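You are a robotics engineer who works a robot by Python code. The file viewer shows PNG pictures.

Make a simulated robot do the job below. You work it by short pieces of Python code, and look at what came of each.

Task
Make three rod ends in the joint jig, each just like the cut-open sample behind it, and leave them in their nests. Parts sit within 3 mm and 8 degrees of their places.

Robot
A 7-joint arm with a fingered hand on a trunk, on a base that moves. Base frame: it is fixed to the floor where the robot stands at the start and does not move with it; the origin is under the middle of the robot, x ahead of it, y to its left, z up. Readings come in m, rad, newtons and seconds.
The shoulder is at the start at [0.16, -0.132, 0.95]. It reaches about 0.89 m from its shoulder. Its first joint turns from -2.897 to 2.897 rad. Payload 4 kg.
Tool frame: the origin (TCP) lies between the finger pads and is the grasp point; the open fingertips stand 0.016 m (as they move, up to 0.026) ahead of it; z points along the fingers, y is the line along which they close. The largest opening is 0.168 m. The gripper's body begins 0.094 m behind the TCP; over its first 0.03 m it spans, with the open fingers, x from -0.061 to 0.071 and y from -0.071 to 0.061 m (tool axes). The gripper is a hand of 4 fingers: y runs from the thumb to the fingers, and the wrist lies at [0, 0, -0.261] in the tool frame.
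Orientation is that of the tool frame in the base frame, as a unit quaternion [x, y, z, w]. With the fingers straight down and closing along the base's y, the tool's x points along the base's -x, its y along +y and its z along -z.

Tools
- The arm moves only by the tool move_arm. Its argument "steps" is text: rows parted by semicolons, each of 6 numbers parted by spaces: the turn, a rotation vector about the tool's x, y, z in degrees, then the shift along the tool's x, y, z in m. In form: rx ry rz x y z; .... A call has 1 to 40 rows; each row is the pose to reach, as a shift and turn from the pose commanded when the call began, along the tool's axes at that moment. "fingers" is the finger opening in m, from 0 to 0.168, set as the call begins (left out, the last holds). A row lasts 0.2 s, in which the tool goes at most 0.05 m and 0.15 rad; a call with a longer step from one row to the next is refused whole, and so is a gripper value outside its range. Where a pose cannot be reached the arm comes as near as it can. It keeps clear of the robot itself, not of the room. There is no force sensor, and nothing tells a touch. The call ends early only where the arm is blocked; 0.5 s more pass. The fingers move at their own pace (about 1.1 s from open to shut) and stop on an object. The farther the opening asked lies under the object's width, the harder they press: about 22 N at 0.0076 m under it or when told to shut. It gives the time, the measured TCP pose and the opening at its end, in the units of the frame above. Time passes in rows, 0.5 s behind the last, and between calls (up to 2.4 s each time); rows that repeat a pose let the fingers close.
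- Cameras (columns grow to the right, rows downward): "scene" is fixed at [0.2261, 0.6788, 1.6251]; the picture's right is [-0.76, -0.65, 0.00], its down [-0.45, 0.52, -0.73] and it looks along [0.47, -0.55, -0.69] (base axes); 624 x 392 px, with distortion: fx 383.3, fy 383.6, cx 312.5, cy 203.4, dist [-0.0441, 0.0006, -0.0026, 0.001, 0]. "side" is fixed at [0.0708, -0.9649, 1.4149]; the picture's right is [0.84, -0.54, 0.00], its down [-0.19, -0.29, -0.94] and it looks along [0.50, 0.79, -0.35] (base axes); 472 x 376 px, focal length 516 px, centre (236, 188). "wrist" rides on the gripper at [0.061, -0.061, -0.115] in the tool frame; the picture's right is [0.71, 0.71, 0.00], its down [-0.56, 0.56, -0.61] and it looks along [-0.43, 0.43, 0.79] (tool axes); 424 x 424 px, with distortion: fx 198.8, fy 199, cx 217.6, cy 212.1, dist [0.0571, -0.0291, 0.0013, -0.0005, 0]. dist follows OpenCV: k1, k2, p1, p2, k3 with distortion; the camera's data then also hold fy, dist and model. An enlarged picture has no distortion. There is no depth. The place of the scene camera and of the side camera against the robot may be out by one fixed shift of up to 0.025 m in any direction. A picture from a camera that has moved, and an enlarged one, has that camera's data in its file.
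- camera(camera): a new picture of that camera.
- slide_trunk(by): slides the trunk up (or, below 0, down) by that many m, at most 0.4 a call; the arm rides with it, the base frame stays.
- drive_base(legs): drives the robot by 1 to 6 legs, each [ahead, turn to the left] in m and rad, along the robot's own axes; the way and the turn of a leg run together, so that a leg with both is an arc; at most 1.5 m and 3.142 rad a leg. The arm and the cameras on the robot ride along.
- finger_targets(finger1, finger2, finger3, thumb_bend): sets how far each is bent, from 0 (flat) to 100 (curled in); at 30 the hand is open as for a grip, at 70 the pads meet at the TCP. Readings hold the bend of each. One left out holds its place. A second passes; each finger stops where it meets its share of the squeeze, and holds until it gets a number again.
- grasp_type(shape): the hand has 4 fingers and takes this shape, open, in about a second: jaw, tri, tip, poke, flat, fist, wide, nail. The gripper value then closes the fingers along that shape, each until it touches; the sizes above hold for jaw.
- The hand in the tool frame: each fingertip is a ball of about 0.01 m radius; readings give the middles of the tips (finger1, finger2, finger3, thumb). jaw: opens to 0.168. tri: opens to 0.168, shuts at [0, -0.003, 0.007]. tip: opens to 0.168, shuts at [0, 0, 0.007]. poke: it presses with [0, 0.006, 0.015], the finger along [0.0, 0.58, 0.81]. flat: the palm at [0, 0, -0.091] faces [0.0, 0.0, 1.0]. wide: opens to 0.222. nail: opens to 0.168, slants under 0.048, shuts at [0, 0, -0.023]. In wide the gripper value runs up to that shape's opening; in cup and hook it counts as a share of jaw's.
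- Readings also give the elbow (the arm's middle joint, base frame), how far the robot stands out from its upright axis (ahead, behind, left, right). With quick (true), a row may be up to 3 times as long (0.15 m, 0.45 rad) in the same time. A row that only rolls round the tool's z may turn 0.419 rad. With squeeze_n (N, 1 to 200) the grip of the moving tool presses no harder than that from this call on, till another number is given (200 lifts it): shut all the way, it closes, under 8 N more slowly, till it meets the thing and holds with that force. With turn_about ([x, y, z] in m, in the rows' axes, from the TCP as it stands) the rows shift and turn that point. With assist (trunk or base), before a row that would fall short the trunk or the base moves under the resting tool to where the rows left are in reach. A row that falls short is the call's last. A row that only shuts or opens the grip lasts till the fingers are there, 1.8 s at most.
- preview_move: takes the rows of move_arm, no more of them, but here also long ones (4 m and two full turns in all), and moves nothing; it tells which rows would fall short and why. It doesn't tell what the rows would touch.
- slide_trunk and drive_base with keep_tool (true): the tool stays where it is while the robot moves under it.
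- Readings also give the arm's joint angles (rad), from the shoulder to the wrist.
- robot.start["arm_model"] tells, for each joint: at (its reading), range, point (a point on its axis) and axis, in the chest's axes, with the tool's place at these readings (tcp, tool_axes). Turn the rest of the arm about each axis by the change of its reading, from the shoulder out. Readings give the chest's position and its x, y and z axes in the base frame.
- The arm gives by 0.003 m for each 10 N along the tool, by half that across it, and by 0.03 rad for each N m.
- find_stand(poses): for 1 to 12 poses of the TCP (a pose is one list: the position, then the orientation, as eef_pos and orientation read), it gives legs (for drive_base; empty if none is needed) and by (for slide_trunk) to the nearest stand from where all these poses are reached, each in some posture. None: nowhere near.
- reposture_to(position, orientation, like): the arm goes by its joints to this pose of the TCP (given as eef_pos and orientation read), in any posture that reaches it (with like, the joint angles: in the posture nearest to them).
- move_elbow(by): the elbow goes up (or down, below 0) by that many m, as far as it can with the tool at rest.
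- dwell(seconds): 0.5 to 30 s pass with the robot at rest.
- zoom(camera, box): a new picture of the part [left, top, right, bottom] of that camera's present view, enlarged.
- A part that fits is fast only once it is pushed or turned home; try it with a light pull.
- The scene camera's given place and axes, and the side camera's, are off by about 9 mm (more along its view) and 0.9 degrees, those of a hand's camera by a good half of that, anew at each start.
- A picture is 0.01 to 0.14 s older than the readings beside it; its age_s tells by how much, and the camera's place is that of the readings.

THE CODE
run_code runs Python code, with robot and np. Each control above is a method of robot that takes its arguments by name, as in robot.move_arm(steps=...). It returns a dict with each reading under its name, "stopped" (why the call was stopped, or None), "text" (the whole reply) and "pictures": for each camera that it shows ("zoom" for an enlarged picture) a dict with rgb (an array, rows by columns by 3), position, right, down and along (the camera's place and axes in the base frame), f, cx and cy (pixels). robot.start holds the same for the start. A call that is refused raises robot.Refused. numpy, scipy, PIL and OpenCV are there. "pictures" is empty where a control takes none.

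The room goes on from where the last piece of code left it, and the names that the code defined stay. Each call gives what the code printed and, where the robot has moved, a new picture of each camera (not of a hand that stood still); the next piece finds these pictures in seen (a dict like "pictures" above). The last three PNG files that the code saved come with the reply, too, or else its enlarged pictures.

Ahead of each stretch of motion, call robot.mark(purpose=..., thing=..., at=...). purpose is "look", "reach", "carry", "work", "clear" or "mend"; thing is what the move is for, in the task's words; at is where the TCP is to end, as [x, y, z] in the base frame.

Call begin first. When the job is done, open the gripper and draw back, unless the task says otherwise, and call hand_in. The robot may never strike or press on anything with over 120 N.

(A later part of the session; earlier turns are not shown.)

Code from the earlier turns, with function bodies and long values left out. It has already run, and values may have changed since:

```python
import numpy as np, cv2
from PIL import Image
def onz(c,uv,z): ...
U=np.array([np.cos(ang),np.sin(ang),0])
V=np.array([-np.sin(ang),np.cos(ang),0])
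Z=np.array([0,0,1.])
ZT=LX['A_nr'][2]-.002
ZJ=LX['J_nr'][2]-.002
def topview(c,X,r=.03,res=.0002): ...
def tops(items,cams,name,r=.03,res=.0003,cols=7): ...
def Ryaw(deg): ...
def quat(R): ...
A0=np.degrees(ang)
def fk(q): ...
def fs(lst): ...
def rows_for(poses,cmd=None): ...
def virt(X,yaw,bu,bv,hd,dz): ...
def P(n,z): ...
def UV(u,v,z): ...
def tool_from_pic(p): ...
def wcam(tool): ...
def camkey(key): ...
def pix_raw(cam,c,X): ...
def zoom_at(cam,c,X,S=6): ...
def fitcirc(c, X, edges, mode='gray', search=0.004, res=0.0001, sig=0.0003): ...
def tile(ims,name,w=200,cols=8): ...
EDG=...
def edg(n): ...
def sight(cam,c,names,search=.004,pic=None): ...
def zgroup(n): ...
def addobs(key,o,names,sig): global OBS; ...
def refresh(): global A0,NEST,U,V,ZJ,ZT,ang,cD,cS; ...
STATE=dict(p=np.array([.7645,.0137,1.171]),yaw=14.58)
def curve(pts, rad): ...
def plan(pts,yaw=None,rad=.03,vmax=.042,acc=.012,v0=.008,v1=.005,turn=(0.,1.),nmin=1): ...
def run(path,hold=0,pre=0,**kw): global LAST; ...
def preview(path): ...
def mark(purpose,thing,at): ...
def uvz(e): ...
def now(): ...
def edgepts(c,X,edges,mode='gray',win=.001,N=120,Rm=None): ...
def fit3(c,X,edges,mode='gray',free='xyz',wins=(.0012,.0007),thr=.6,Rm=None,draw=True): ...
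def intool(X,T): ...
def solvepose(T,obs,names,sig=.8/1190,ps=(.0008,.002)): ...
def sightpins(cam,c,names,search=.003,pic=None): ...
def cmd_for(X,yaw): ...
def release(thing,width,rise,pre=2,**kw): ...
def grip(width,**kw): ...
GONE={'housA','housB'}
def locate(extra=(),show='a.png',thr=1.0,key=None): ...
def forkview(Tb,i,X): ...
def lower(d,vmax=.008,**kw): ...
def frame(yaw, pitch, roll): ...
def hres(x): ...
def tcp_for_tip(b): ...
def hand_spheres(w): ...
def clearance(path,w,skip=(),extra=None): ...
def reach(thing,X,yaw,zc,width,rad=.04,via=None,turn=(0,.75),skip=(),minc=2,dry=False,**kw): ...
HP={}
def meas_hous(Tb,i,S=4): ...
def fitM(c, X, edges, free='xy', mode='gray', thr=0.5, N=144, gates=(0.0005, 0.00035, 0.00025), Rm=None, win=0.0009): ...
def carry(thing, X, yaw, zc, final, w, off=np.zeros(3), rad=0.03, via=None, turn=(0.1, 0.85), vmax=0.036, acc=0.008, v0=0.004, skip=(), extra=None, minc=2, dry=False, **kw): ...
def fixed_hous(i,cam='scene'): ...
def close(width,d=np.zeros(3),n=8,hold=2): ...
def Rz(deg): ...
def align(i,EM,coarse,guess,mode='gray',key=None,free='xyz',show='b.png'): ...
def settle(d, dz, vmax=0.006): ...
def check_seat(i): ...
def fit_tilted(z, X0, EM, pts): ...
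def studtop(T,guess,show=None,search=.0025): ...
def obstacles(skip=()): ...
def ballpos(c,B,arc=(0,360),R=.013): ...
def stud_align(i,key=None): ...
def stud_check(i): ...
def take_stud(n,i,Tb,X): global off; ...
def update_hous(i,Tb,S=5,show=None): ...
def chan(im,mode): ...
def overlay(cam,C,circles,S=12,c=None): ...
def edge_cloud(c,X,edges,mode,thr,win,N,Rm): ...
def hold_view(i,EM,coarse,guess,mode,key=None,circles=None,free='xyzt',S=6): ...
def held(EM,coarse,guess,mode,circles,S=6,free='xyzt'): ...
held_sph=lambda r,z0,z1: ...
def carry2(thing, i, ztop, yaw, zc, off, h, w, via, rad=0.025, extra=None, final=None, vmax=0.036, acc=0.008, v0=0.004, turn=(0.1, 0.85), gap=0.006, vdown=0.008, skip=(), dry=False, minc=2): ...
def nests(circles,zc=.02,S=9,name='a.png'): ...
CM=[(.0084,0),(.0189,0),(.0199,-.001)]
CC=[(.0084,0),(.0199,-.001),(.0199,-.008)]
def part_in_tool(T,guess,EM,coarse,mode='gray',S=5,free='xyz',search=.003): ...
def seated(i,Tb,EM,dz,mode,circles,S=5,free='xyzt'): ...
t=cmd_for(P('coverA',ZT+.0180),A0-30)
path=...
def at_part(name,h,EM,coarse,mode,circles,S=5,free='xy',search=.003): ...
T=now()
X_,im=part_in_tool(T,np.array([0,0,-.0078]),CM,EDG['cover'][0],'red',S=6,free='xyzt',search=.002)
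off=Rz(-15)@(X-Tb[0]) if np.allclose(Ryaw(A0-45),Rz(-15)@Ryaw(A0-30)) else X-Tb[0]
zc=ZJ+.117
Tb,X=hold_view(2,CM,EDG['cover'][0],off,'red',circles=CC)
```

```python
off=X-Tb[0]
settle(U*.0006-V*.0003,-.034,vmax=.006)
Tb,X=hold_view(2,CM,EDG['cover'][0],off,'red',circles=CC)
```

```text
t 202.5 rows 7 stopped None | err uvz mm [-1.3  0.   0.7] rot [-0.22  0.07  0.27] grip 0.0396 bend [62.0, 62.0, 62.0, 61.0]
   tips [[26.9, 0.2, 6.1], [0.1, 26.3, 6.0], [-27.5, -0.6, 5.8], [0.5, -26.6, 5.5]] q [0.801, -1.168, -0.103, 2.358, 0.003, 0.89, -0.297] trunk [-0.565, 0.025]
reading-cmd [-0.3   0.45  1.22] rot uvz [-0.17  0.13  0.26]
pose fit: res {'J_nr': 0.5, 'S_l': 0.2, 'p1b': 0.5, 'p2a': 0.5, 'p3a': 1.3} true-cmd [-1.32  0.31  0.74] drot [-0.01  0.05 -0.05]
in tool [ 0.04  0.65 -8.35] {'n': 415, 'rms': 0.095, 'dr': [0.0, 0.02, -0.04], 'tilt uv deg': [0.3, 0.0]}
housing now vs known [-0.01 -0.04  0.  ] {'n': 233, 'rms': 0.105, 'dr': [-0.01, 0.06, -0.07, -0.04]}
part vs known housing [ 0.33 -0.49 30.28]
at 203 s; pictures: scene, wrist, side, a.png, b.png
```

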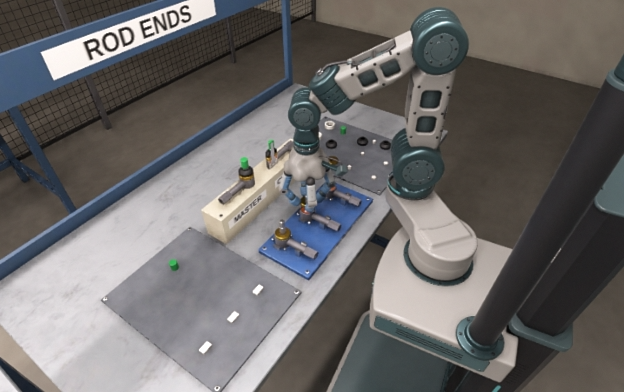

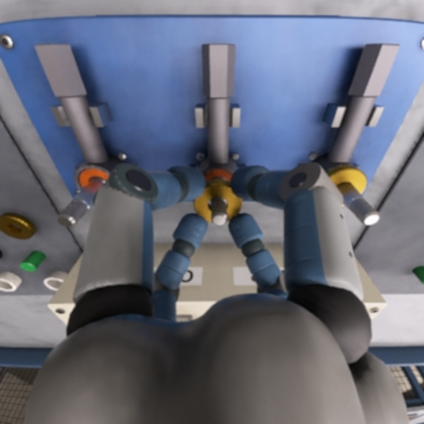

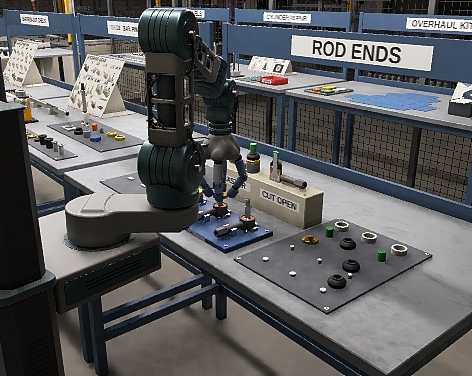

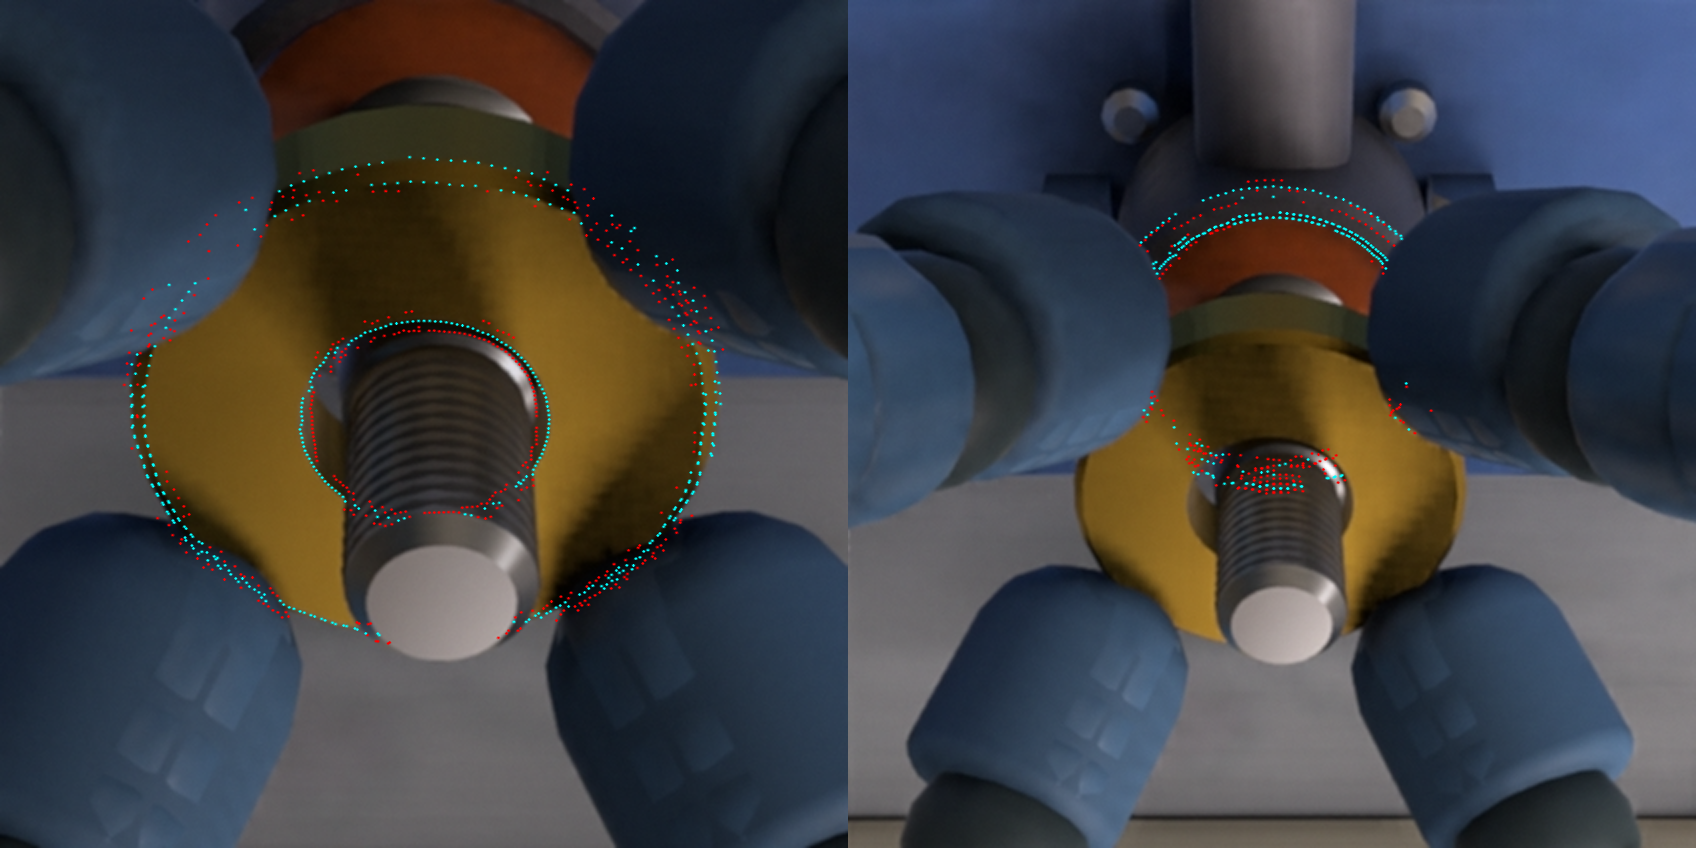

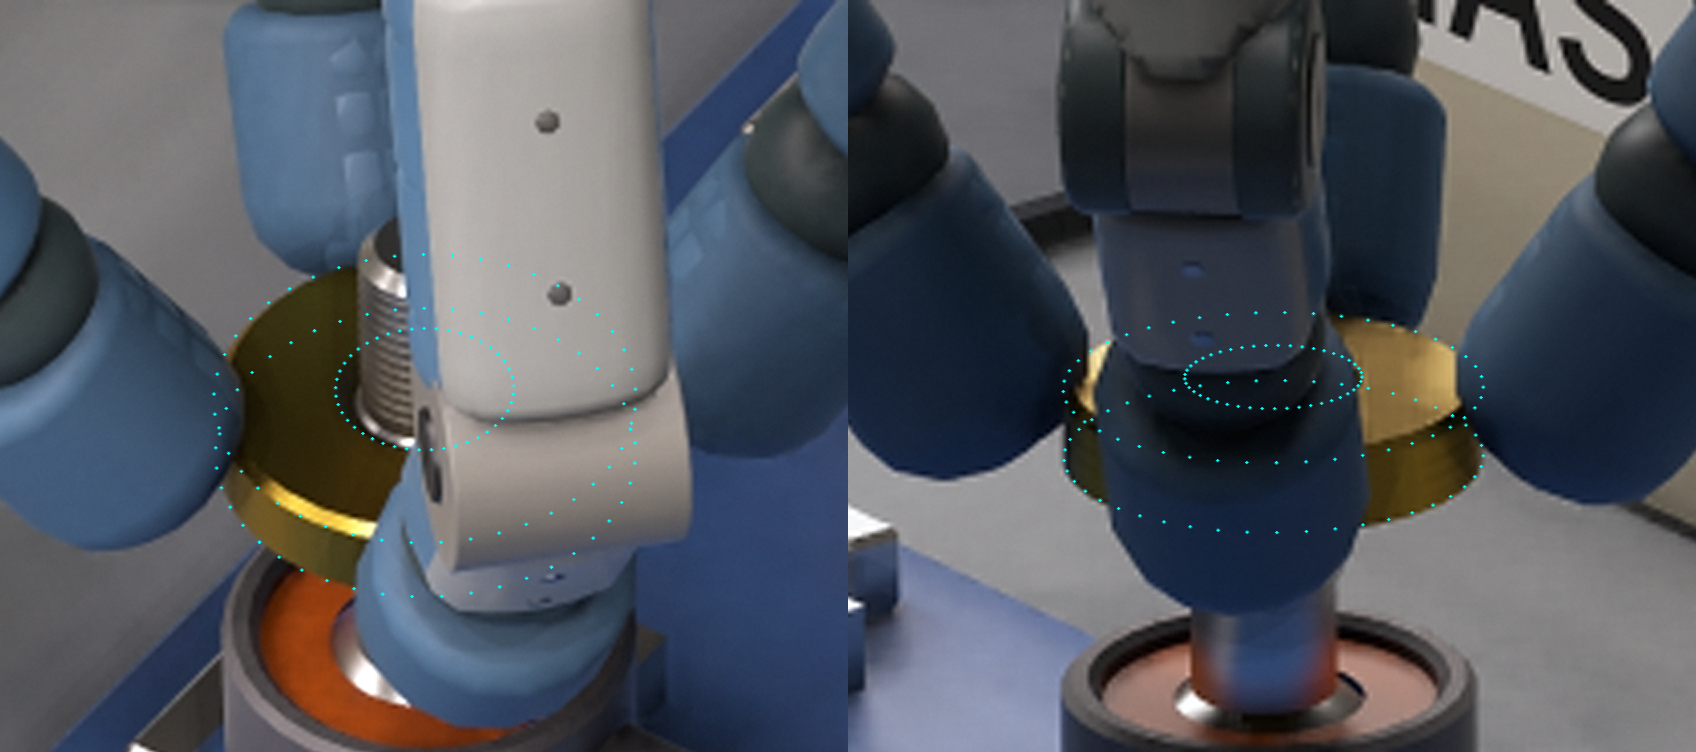

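```python
p0=STATE['p'].copy(); h=-U*.0002+V*.00065
mark('carry','brass cover onto the middle housing',p0+h-Z*.022)
run([(p0+h*min(1,f)-Z*d*1e-3,STATE['yaw']) for f,d in((.7,2),(1,6),(1,10.5),(1,15),(1,19),(1,22),(1,24.3),(1,26),(1,26))])
Tb,X=hold_view(2,CM,EDG['cover'][0],off+Z*.0005,'red',circles=CC)
```

```text
t 204.4 rows 9 stopped None | err uvz mm [-1.2 -0.1  3.1] rot [-0.11  0.04  0.27] grip 0.0401 bend [62.0, 62.0, 62.0, 60.0]
   tips [[26.9, 0.2, 6.1], [0.1, 26.3, 6.0], [-27.5, -0.6, 5.8], [0.0, -27.3, 5.0]] q [0.796, -1.162, -0.047, 2.398, 0.003, 0.792, -0.295] trunk [-0.565, 0.025]
reading-cmd [ 0.15 -1.21  3.76] rot uvz [-0.19 -0.1   0.13]
pose fit: res {'S_l': 0.1, 'p2a': 0.2} true-cmd [-1.29  0.45  3.41] drot [ 0.02 -0.    0.02]
in tool [-0.28  0.47 -6.91] {'n': 403, 'rms': 0.09, 'dr': [-0.02, 0.0, 0.0], 'tilt uv deg': [0.0, -0.0]}
housing now vs known [ 0.14 -0.1   0.  ] {'n': 172, 'rms': 0.135, 'dr': [-0.09, 0.0, -0.02, 0.01]}
part vs known housing [-0.16  0.12  8.4 ]
at 204 s; pictures: scene, wrist, side, a.png, b.png
```

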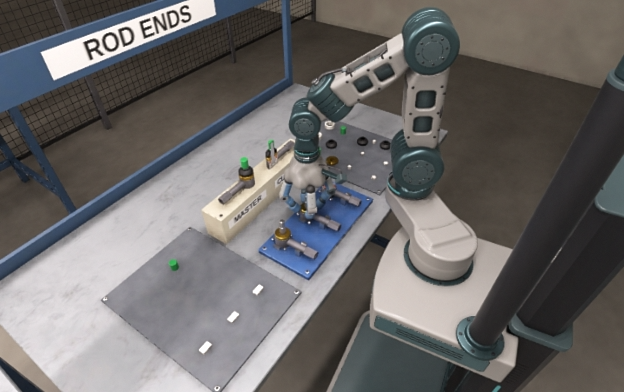

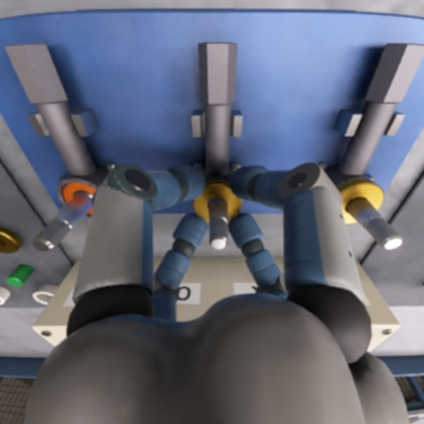

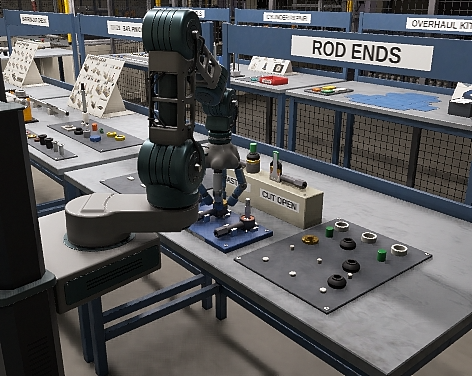

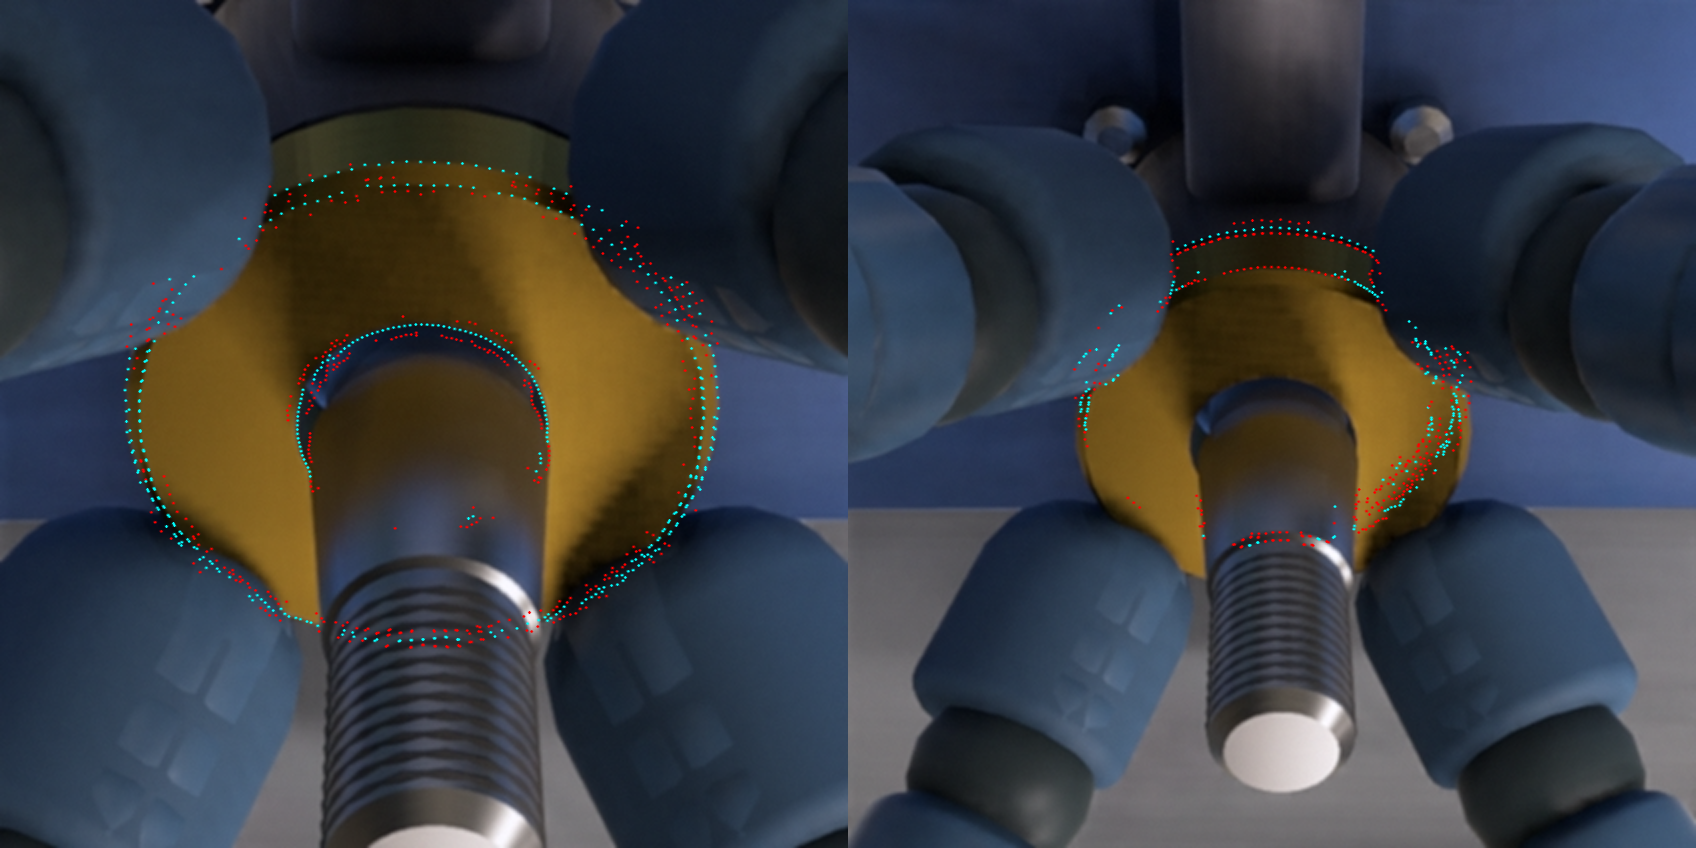

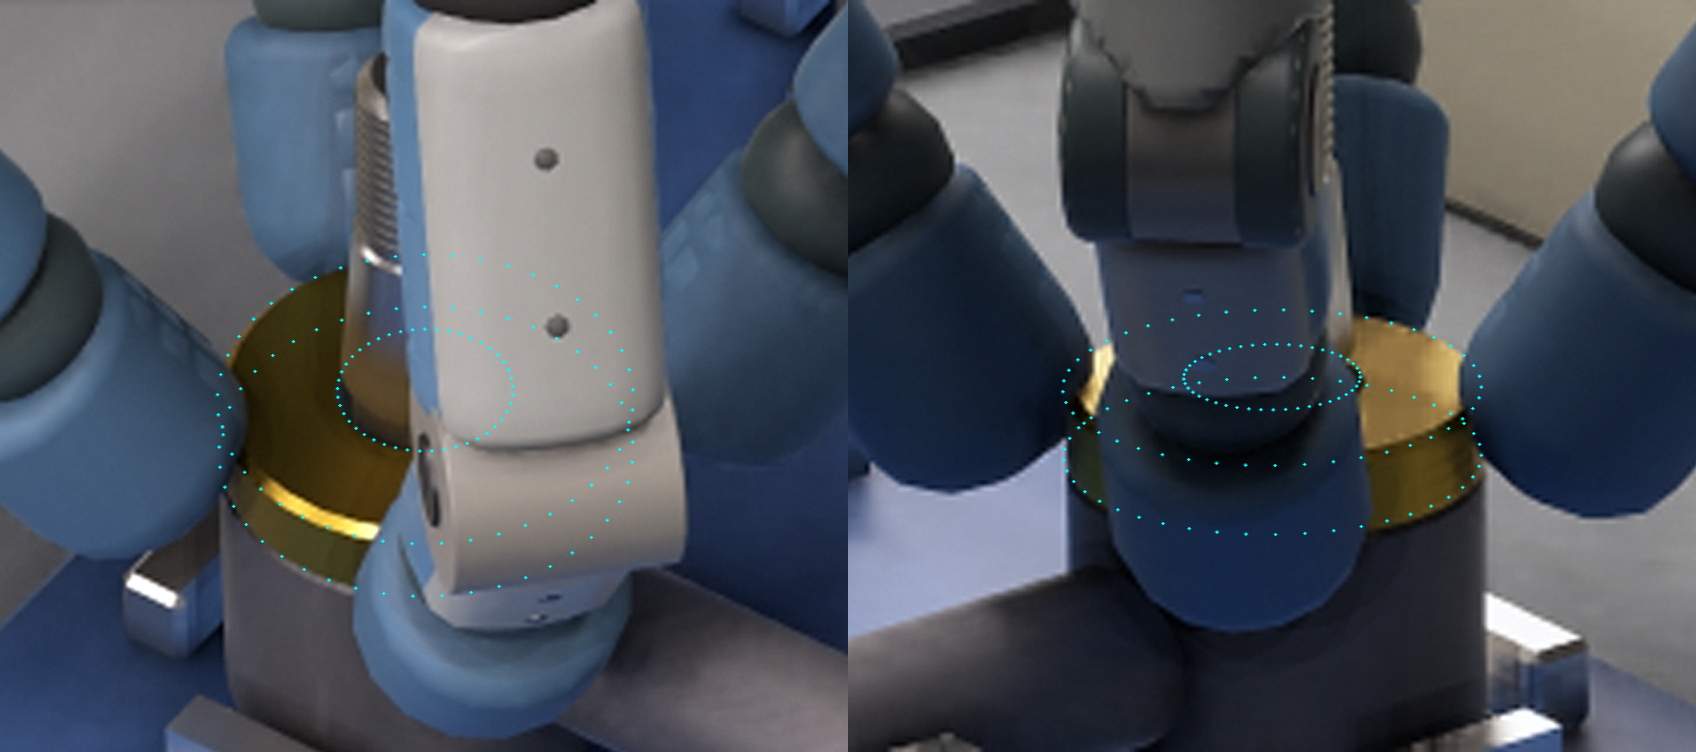

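```python
p0=STATE['p'].copy()
mark('work','light pull on the brass cover',p0+Z*.0058)
run([(p0+Z*d*1e-3,STATE['yaw']) for d in(2.5,4.5,5.8)])
Tb,X=hold_view(2,CM,EDG['cover'][0],off+Z*.0005,'red',circles=CC)
C=HP[2]+Z*.008
Image.fromarray(np.hstack([overlay('scene',C,CC,14)[:752,200:1048],overlay('side',C,CC,14)[:,48:896]])).save('b.png')
```

```text
t 205.5 rows 3 stopped None | err uvz mm [-1.4  0.5 -1.1] rot [-0.22  0.07  0.27] grip 0.0397 bend [62.0, 62.0, 62.0, 60.0]
   tips [[26.9, 0.2, 6.1], [0.1, 26.3, 6.0], [-26.2, 0.6, 5.6], [0.0, -27.3, 5.0]] q [0.796, -1.162, -0.054, 2.396, 0.003, 0.803, -0.297] trunk [-0.565, 0.025]
reading-cmd [-0.83  0.06 -0.82] rot uvz [-0.21  0.16  0.3 ]
pose fit: res {'S_l': 0.2, 'p2a': 0.2} true-cmd [-1.31  0.12 -0.81] drot [ 0.05  0.   -0.08]
in tool [-0.29  0.57 -8.39] {'n': 442, 'rms': 0.104, 'dr': [0.0, 0.0, -0.0], 'tilt uv deg': [-0.7, 0.0]}
housing now vs known [0.08 0.03 0.  ] {'n': 152, 'rms': 0.132, 'dr': [-0.01, 0.03, -0.03, 0.03]}
part vs known housing [-0.18 -0.11  8.49]
at 205 s; pictures: scene, wrist, side, a.png, b.png
```

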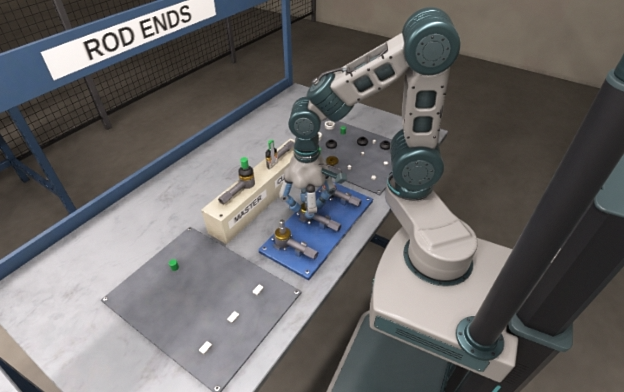

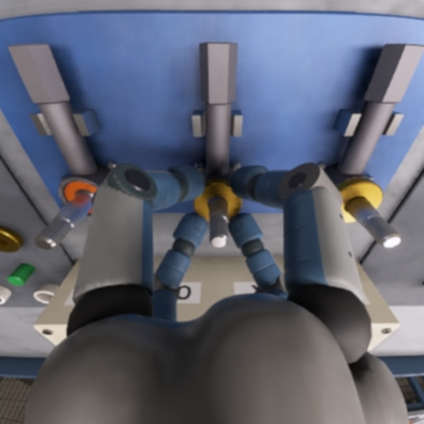

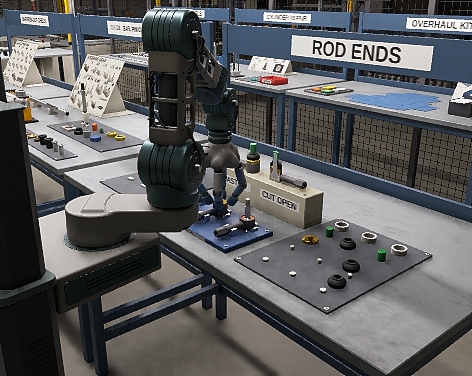

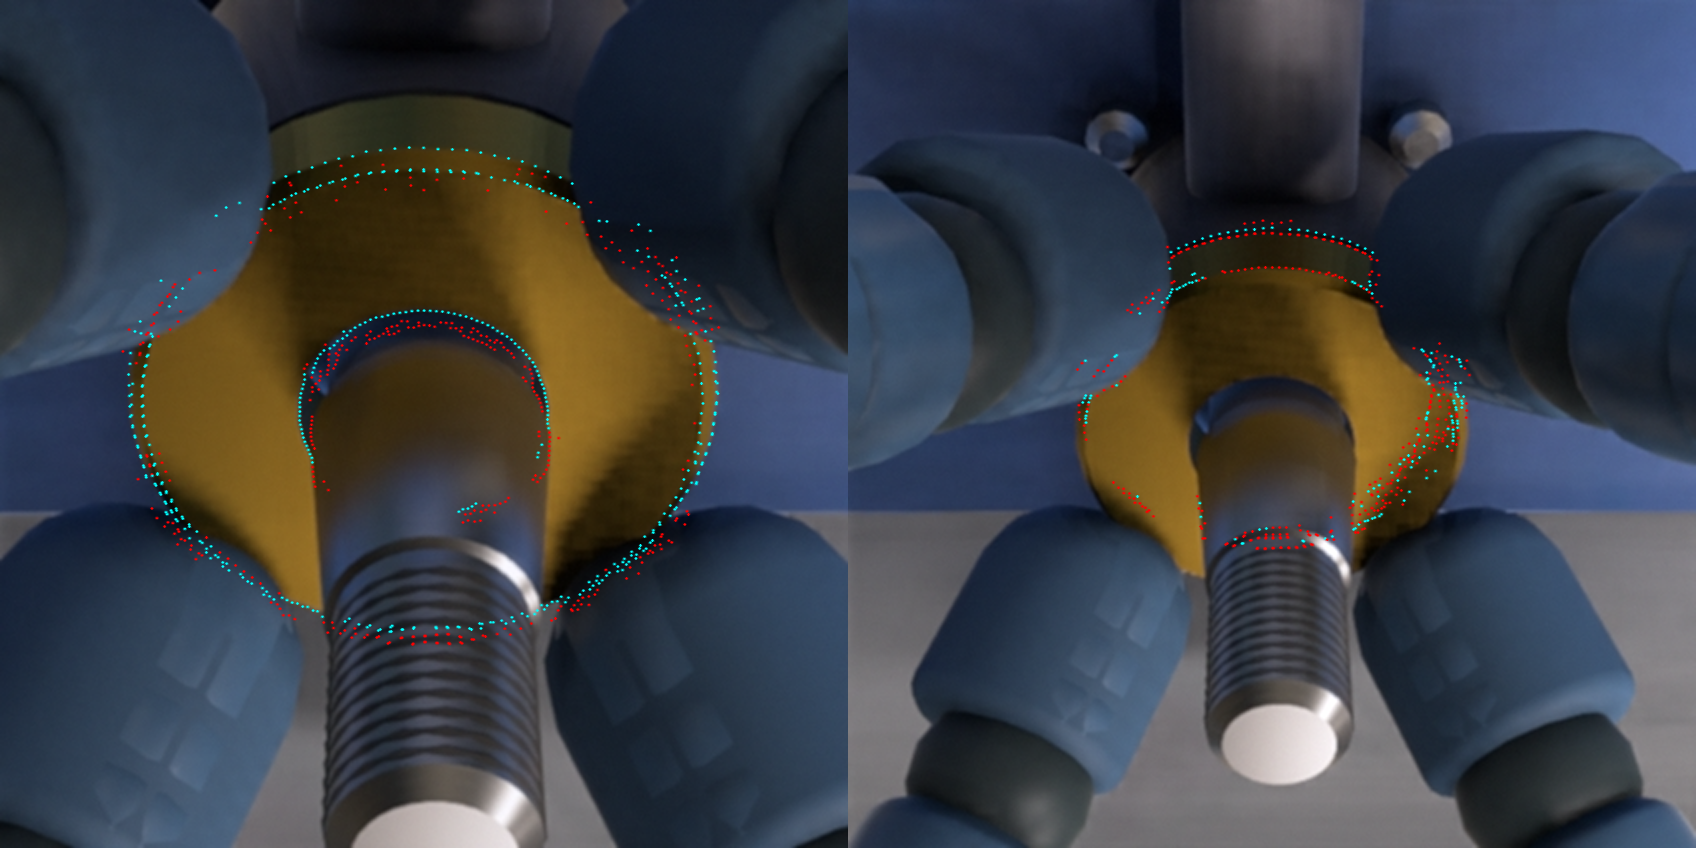

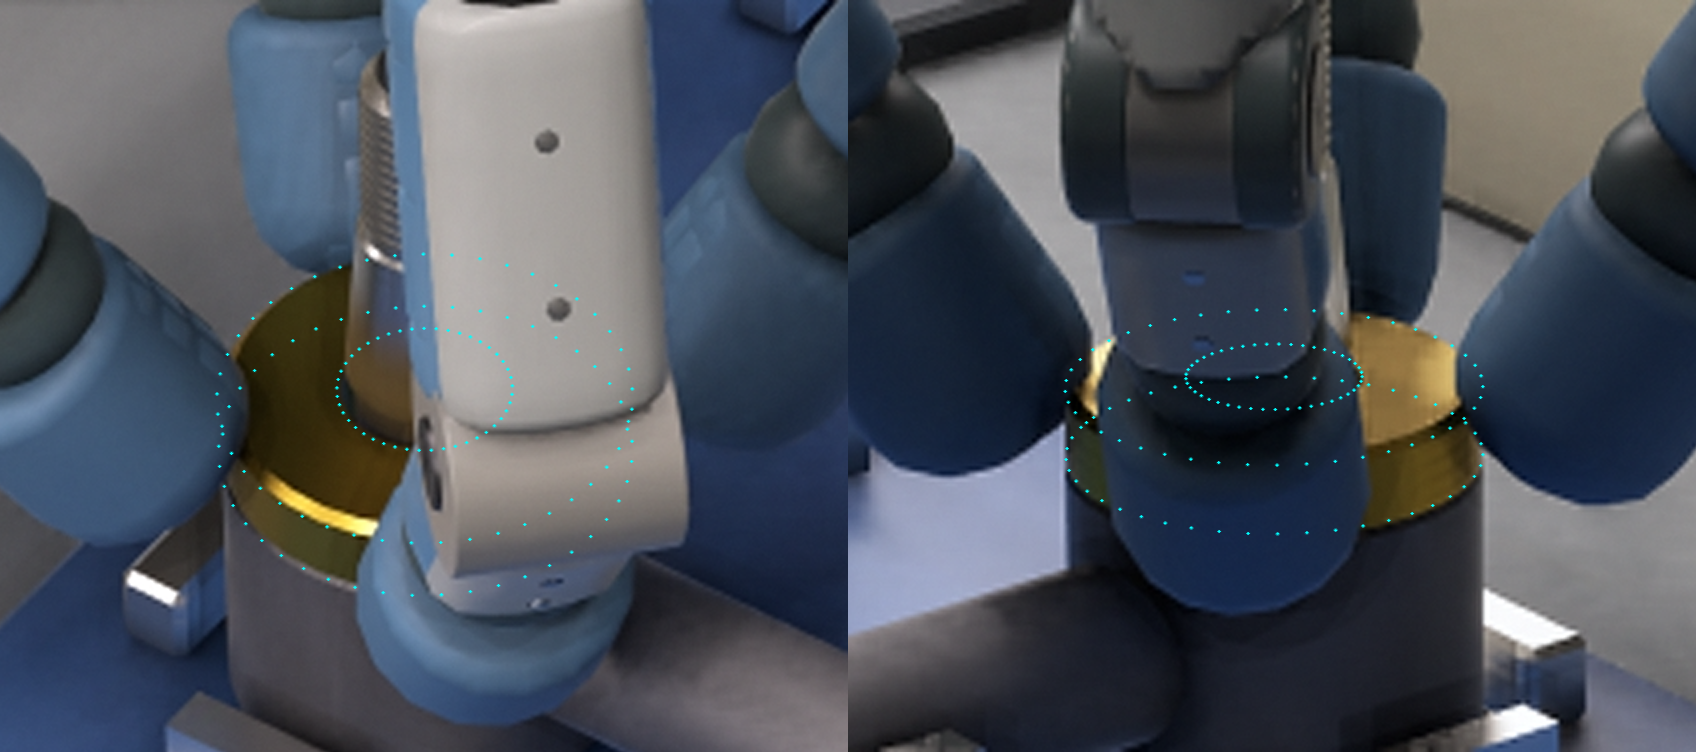

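```python
p0=STATE['p'].copy()
run([(p0+Z*d*1e-3,STATE['yaw']) for d in(1.,1.7)])
Tb,X=hold_view(2,CM,EDG['cover'][0],off,'red',circles=CC)
Image.fromarray(np.hstack([overlay('scene',C,CC,14)[:752,200:1048],overlay('side',C,CC,14)[:,48:896]])).save('b.png')
```

```text
t 206.4 rows 2 stopped None | err uvz mm [-1.9  0.7  2.2] rot [-0.11  0.04  0.27] grip 0.0377 bend [64.0, 64.0, 64.0, 61.0]
   tips [[23.9, 0.2, 5.3], [-1.0, 23.2, 4.0], [-22.5, -0.3, 5.0], [-0.4, -26.2, 5.5]] q [0.794, -1.161, -0.063, 2.389, 0.003, 0.817, -0.297] trunk [-0.565, 0.025]
reading-cmd [-1.21  0.34  0.83] rot uvz [-0.19 -0.08  0.17]
pose fit: res {'S_l': 0.1, 'p1b': 0.1, 'p2a': 0.4, 'p3a': 0.3} true-cmd [-1.11  0.43  1.07] drot [ 0.04 -0.02  0.02]
in tool [  2.44   0.74 -12.46] {'n': 276, 'rms': 0.13, 'dr': [-0.03, 0.02, 0.03], 'tilt uv deg': [-5.7, -0.5]}
housing now vs known [ 0.38 -0.01  0.  ] {'n': 235, 'rms': 0.123, 'dr': [0.03, -0.05, -0.06, 0.01]}
part vs known housing [2.75 0.38 8.  ]
at 206 s; pictures: scene, wrist, side, a.png, b.png
```

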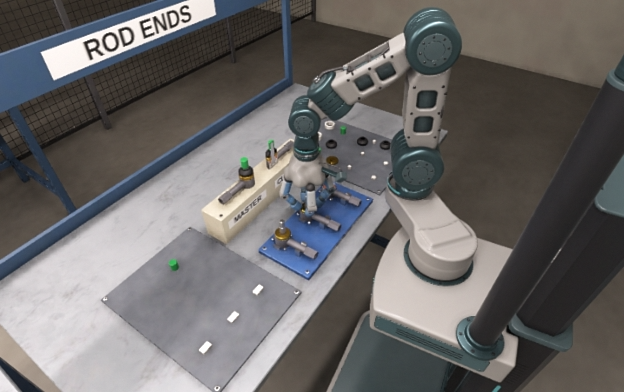

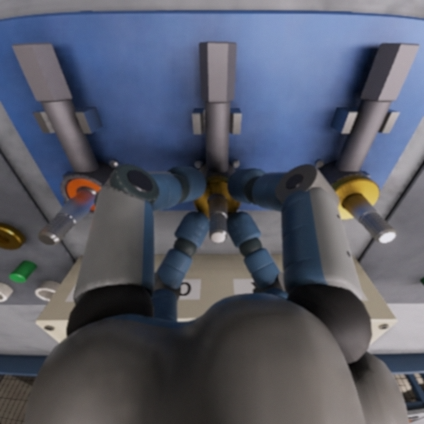

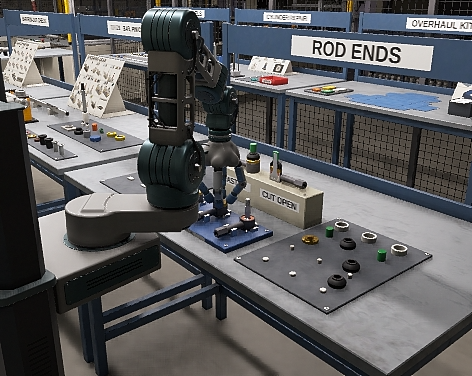

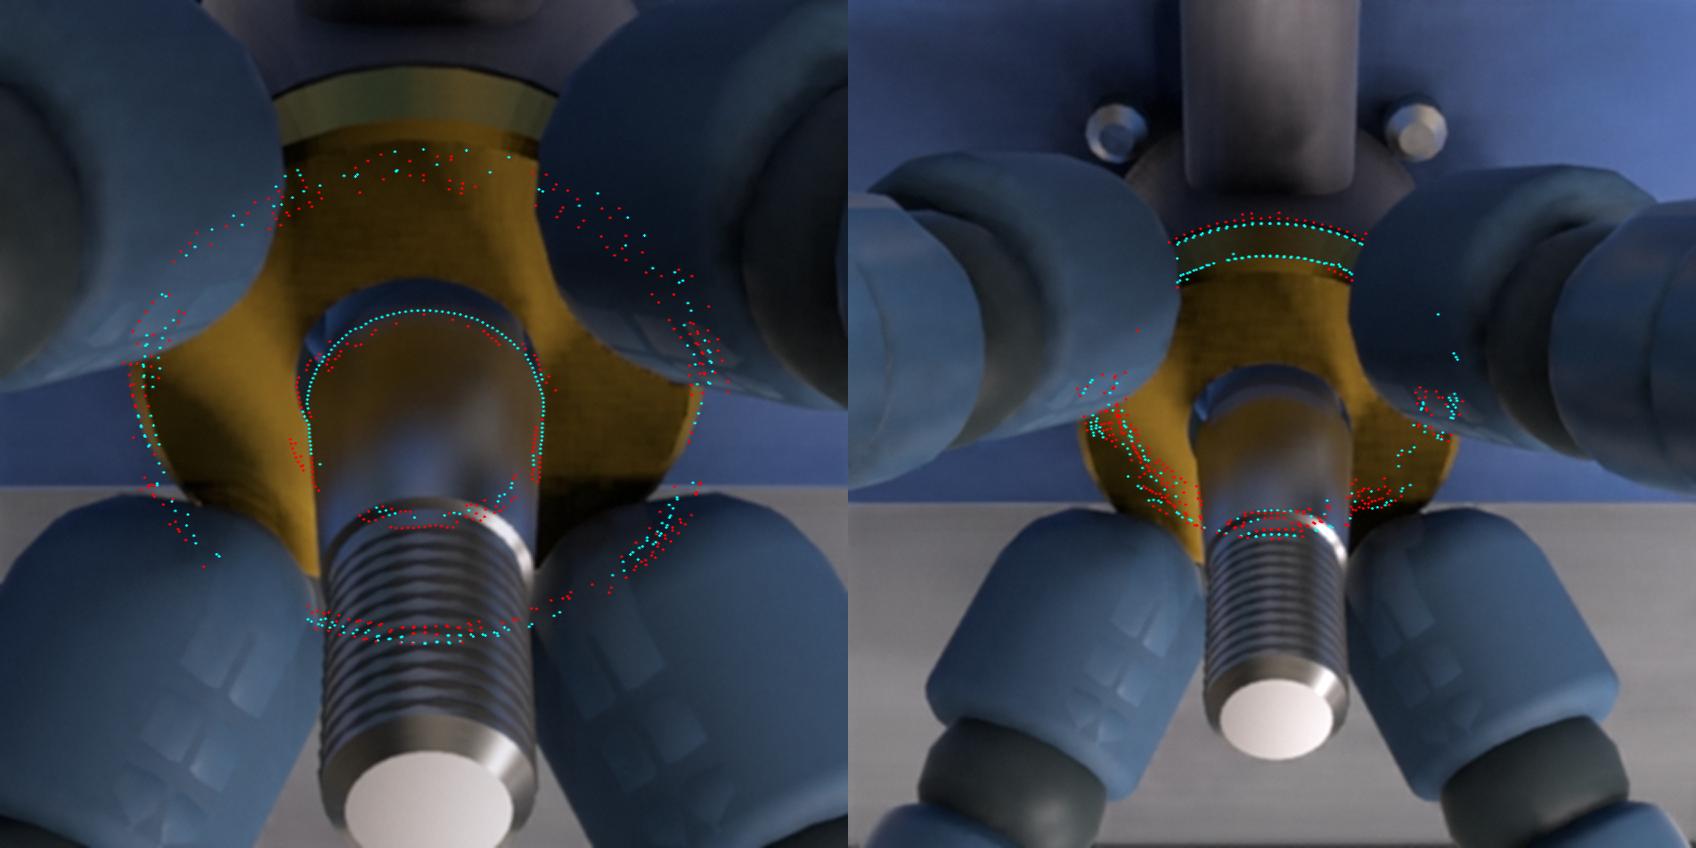

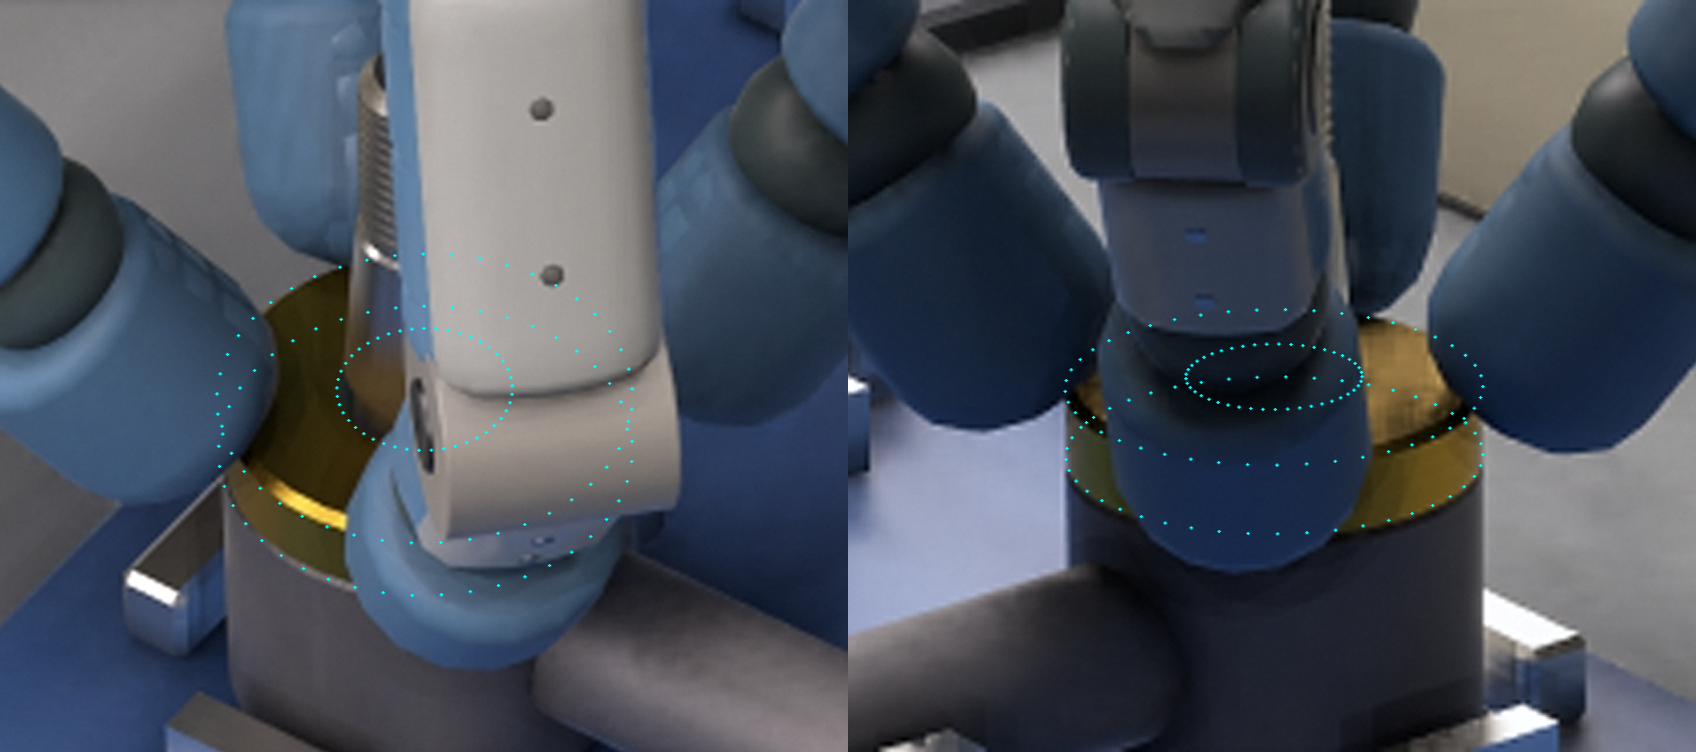

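```python
zc=ZJ+.114
for y in(-66,-62,-58,-54,-50,-45):
    t=cmd_for(P('coverC',ZT+.0176),A0+y)
    print(y,clearance([(t+Z*.09,A0+y),(t,A0+y)],.051,['coverC']))
t=cmd_for(P('coverC',ZT+.0180),A0-58)
path=plan([np.r_[STATE['p'][:2],zc],UV(.755,-.19,zc),np.r_[t[:2],zc-.03],t],A0-58,rad=.028,turn=(.1,.7),v0=.006,v1=.003,acc=.008)
print(preview(path),len(path),clearance([(STATE['p'],STATE['yaw'])]+path,.051,['coverC','nest2']))
print(clearance([(STATE['p']+Z*.04,STATE['yaw'])]+path[3:],.051,['coverC']))
for p,y in path: print(uvz(p),round(y-A0,1))
```

```text
-66 [('capB', 7.9), ('bootA', 11.7), ('t1', 15.6)]
-62 [('bootA', 10.9), ('capB', 11.1), ('t1', 18.0)]
-58 [('bootA', 10.6), ('block', 14.0), ('capB', 14.3)]
-54 [('block', 10.1), ('bootA', 10.8), ('capB', 17.4)]
-50 [('block', 6.3), ('bootA', 11.3), ('capB', 18.5)]
-45 [('block', 1.8), ('bootA', 12.7), ('capB', 14.7)]
every row is in reach 14 [('bootA', 10.7), ('block', 14.0), ('shank2', 14.1)]
[('nest2top', 9.1), ('bootA', 10.7), ('block', 14.0)]
[723.21  23.58 922.15] -45.0
[723.21  23.58 939.92] -45.0
[723.71  20.17 964.96] -45.1
[728.01  -8.7  976.79] -46.2
[733.96 -48.62 976.79] -48.8
[740.06 -89.66 976.79] -52.1
[ 746.17 -130.7   976.79] -55.2
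[ 752.78 -171.64  976.41] -57.4
[ 772.7  -205.37  965.34] -58.0
[ 795.91 -225.61  944.29] -58.0
[ 801.37 -230.36  915.69] -58.0
[ 801.37 -230.36  893.49] -58.0
[ 801.37 -230.36  879.09] -58.0
[ 801.37 -230.36  872.49] -58.0
at 206 s; pictures: scene, wrist, side
```

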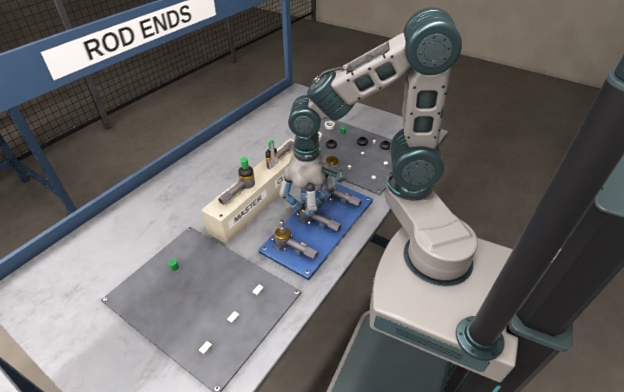

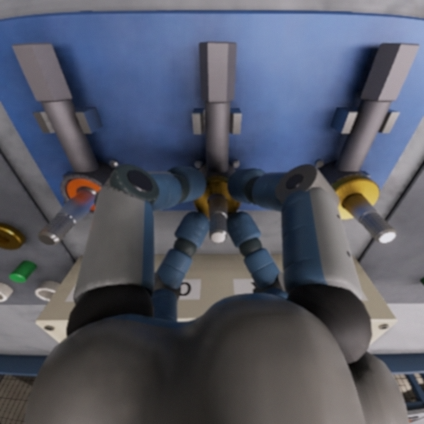

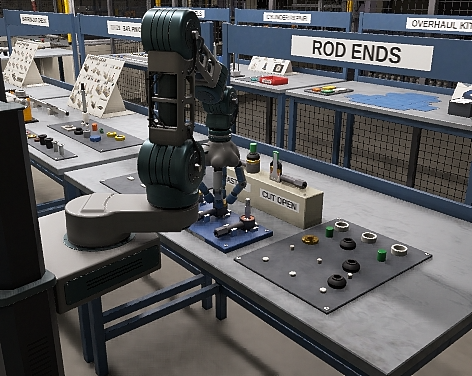

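```python
mark('reach','brass cover',t); run(path,fingers=.051)
Tb,X=at_part('coverC',.010,CM,EDG['cover'][0],'red',CC)
nests([(.0045,.05),(.0199,.007),(.0199,0)],name='c.png')
```

```text
t 209.5 rows 14 stopped None | err uvz mm [0.3 2.  1.4] rot [-0.15 -0.05  0.3 ] grip 0.0519 bend [58.0, 58.0, 58.0, 57.0]
   tips [[35.2, 0.0, 5.9], [0.3, 34.6, 6.6], [-34.9, -0.1, 5.8], [-0.2, -34.9, 7.8]] q [1.155, -0.761, 0.377, 1.979, 0.002, 0.784, -0.833] trunk [-0.565, 0.025]
reading-cmd [0.34 1.47 1.78] rot uvz [-0.16 -0.21  0.35]
pose fit: res {'J_fr': 0.0, 'bootB': 0.1} true-cmd [-0.72  1.33  1.37] drot [ 0.   -0.   -0.04]
in tool [-0.45 -0.72 -9.07] {'n': 471, 'rms': 0.096, 'dr': [0.02, 0.03, 0.1]}
part vs known [ 0.   -0.03  0.  ] | part - TCP uvz [-0.45 -0.72 -9.07] TCP over tray 19.1
at 210 s; pictures: scene, wrist, side, a.png, b.png, c.png
```

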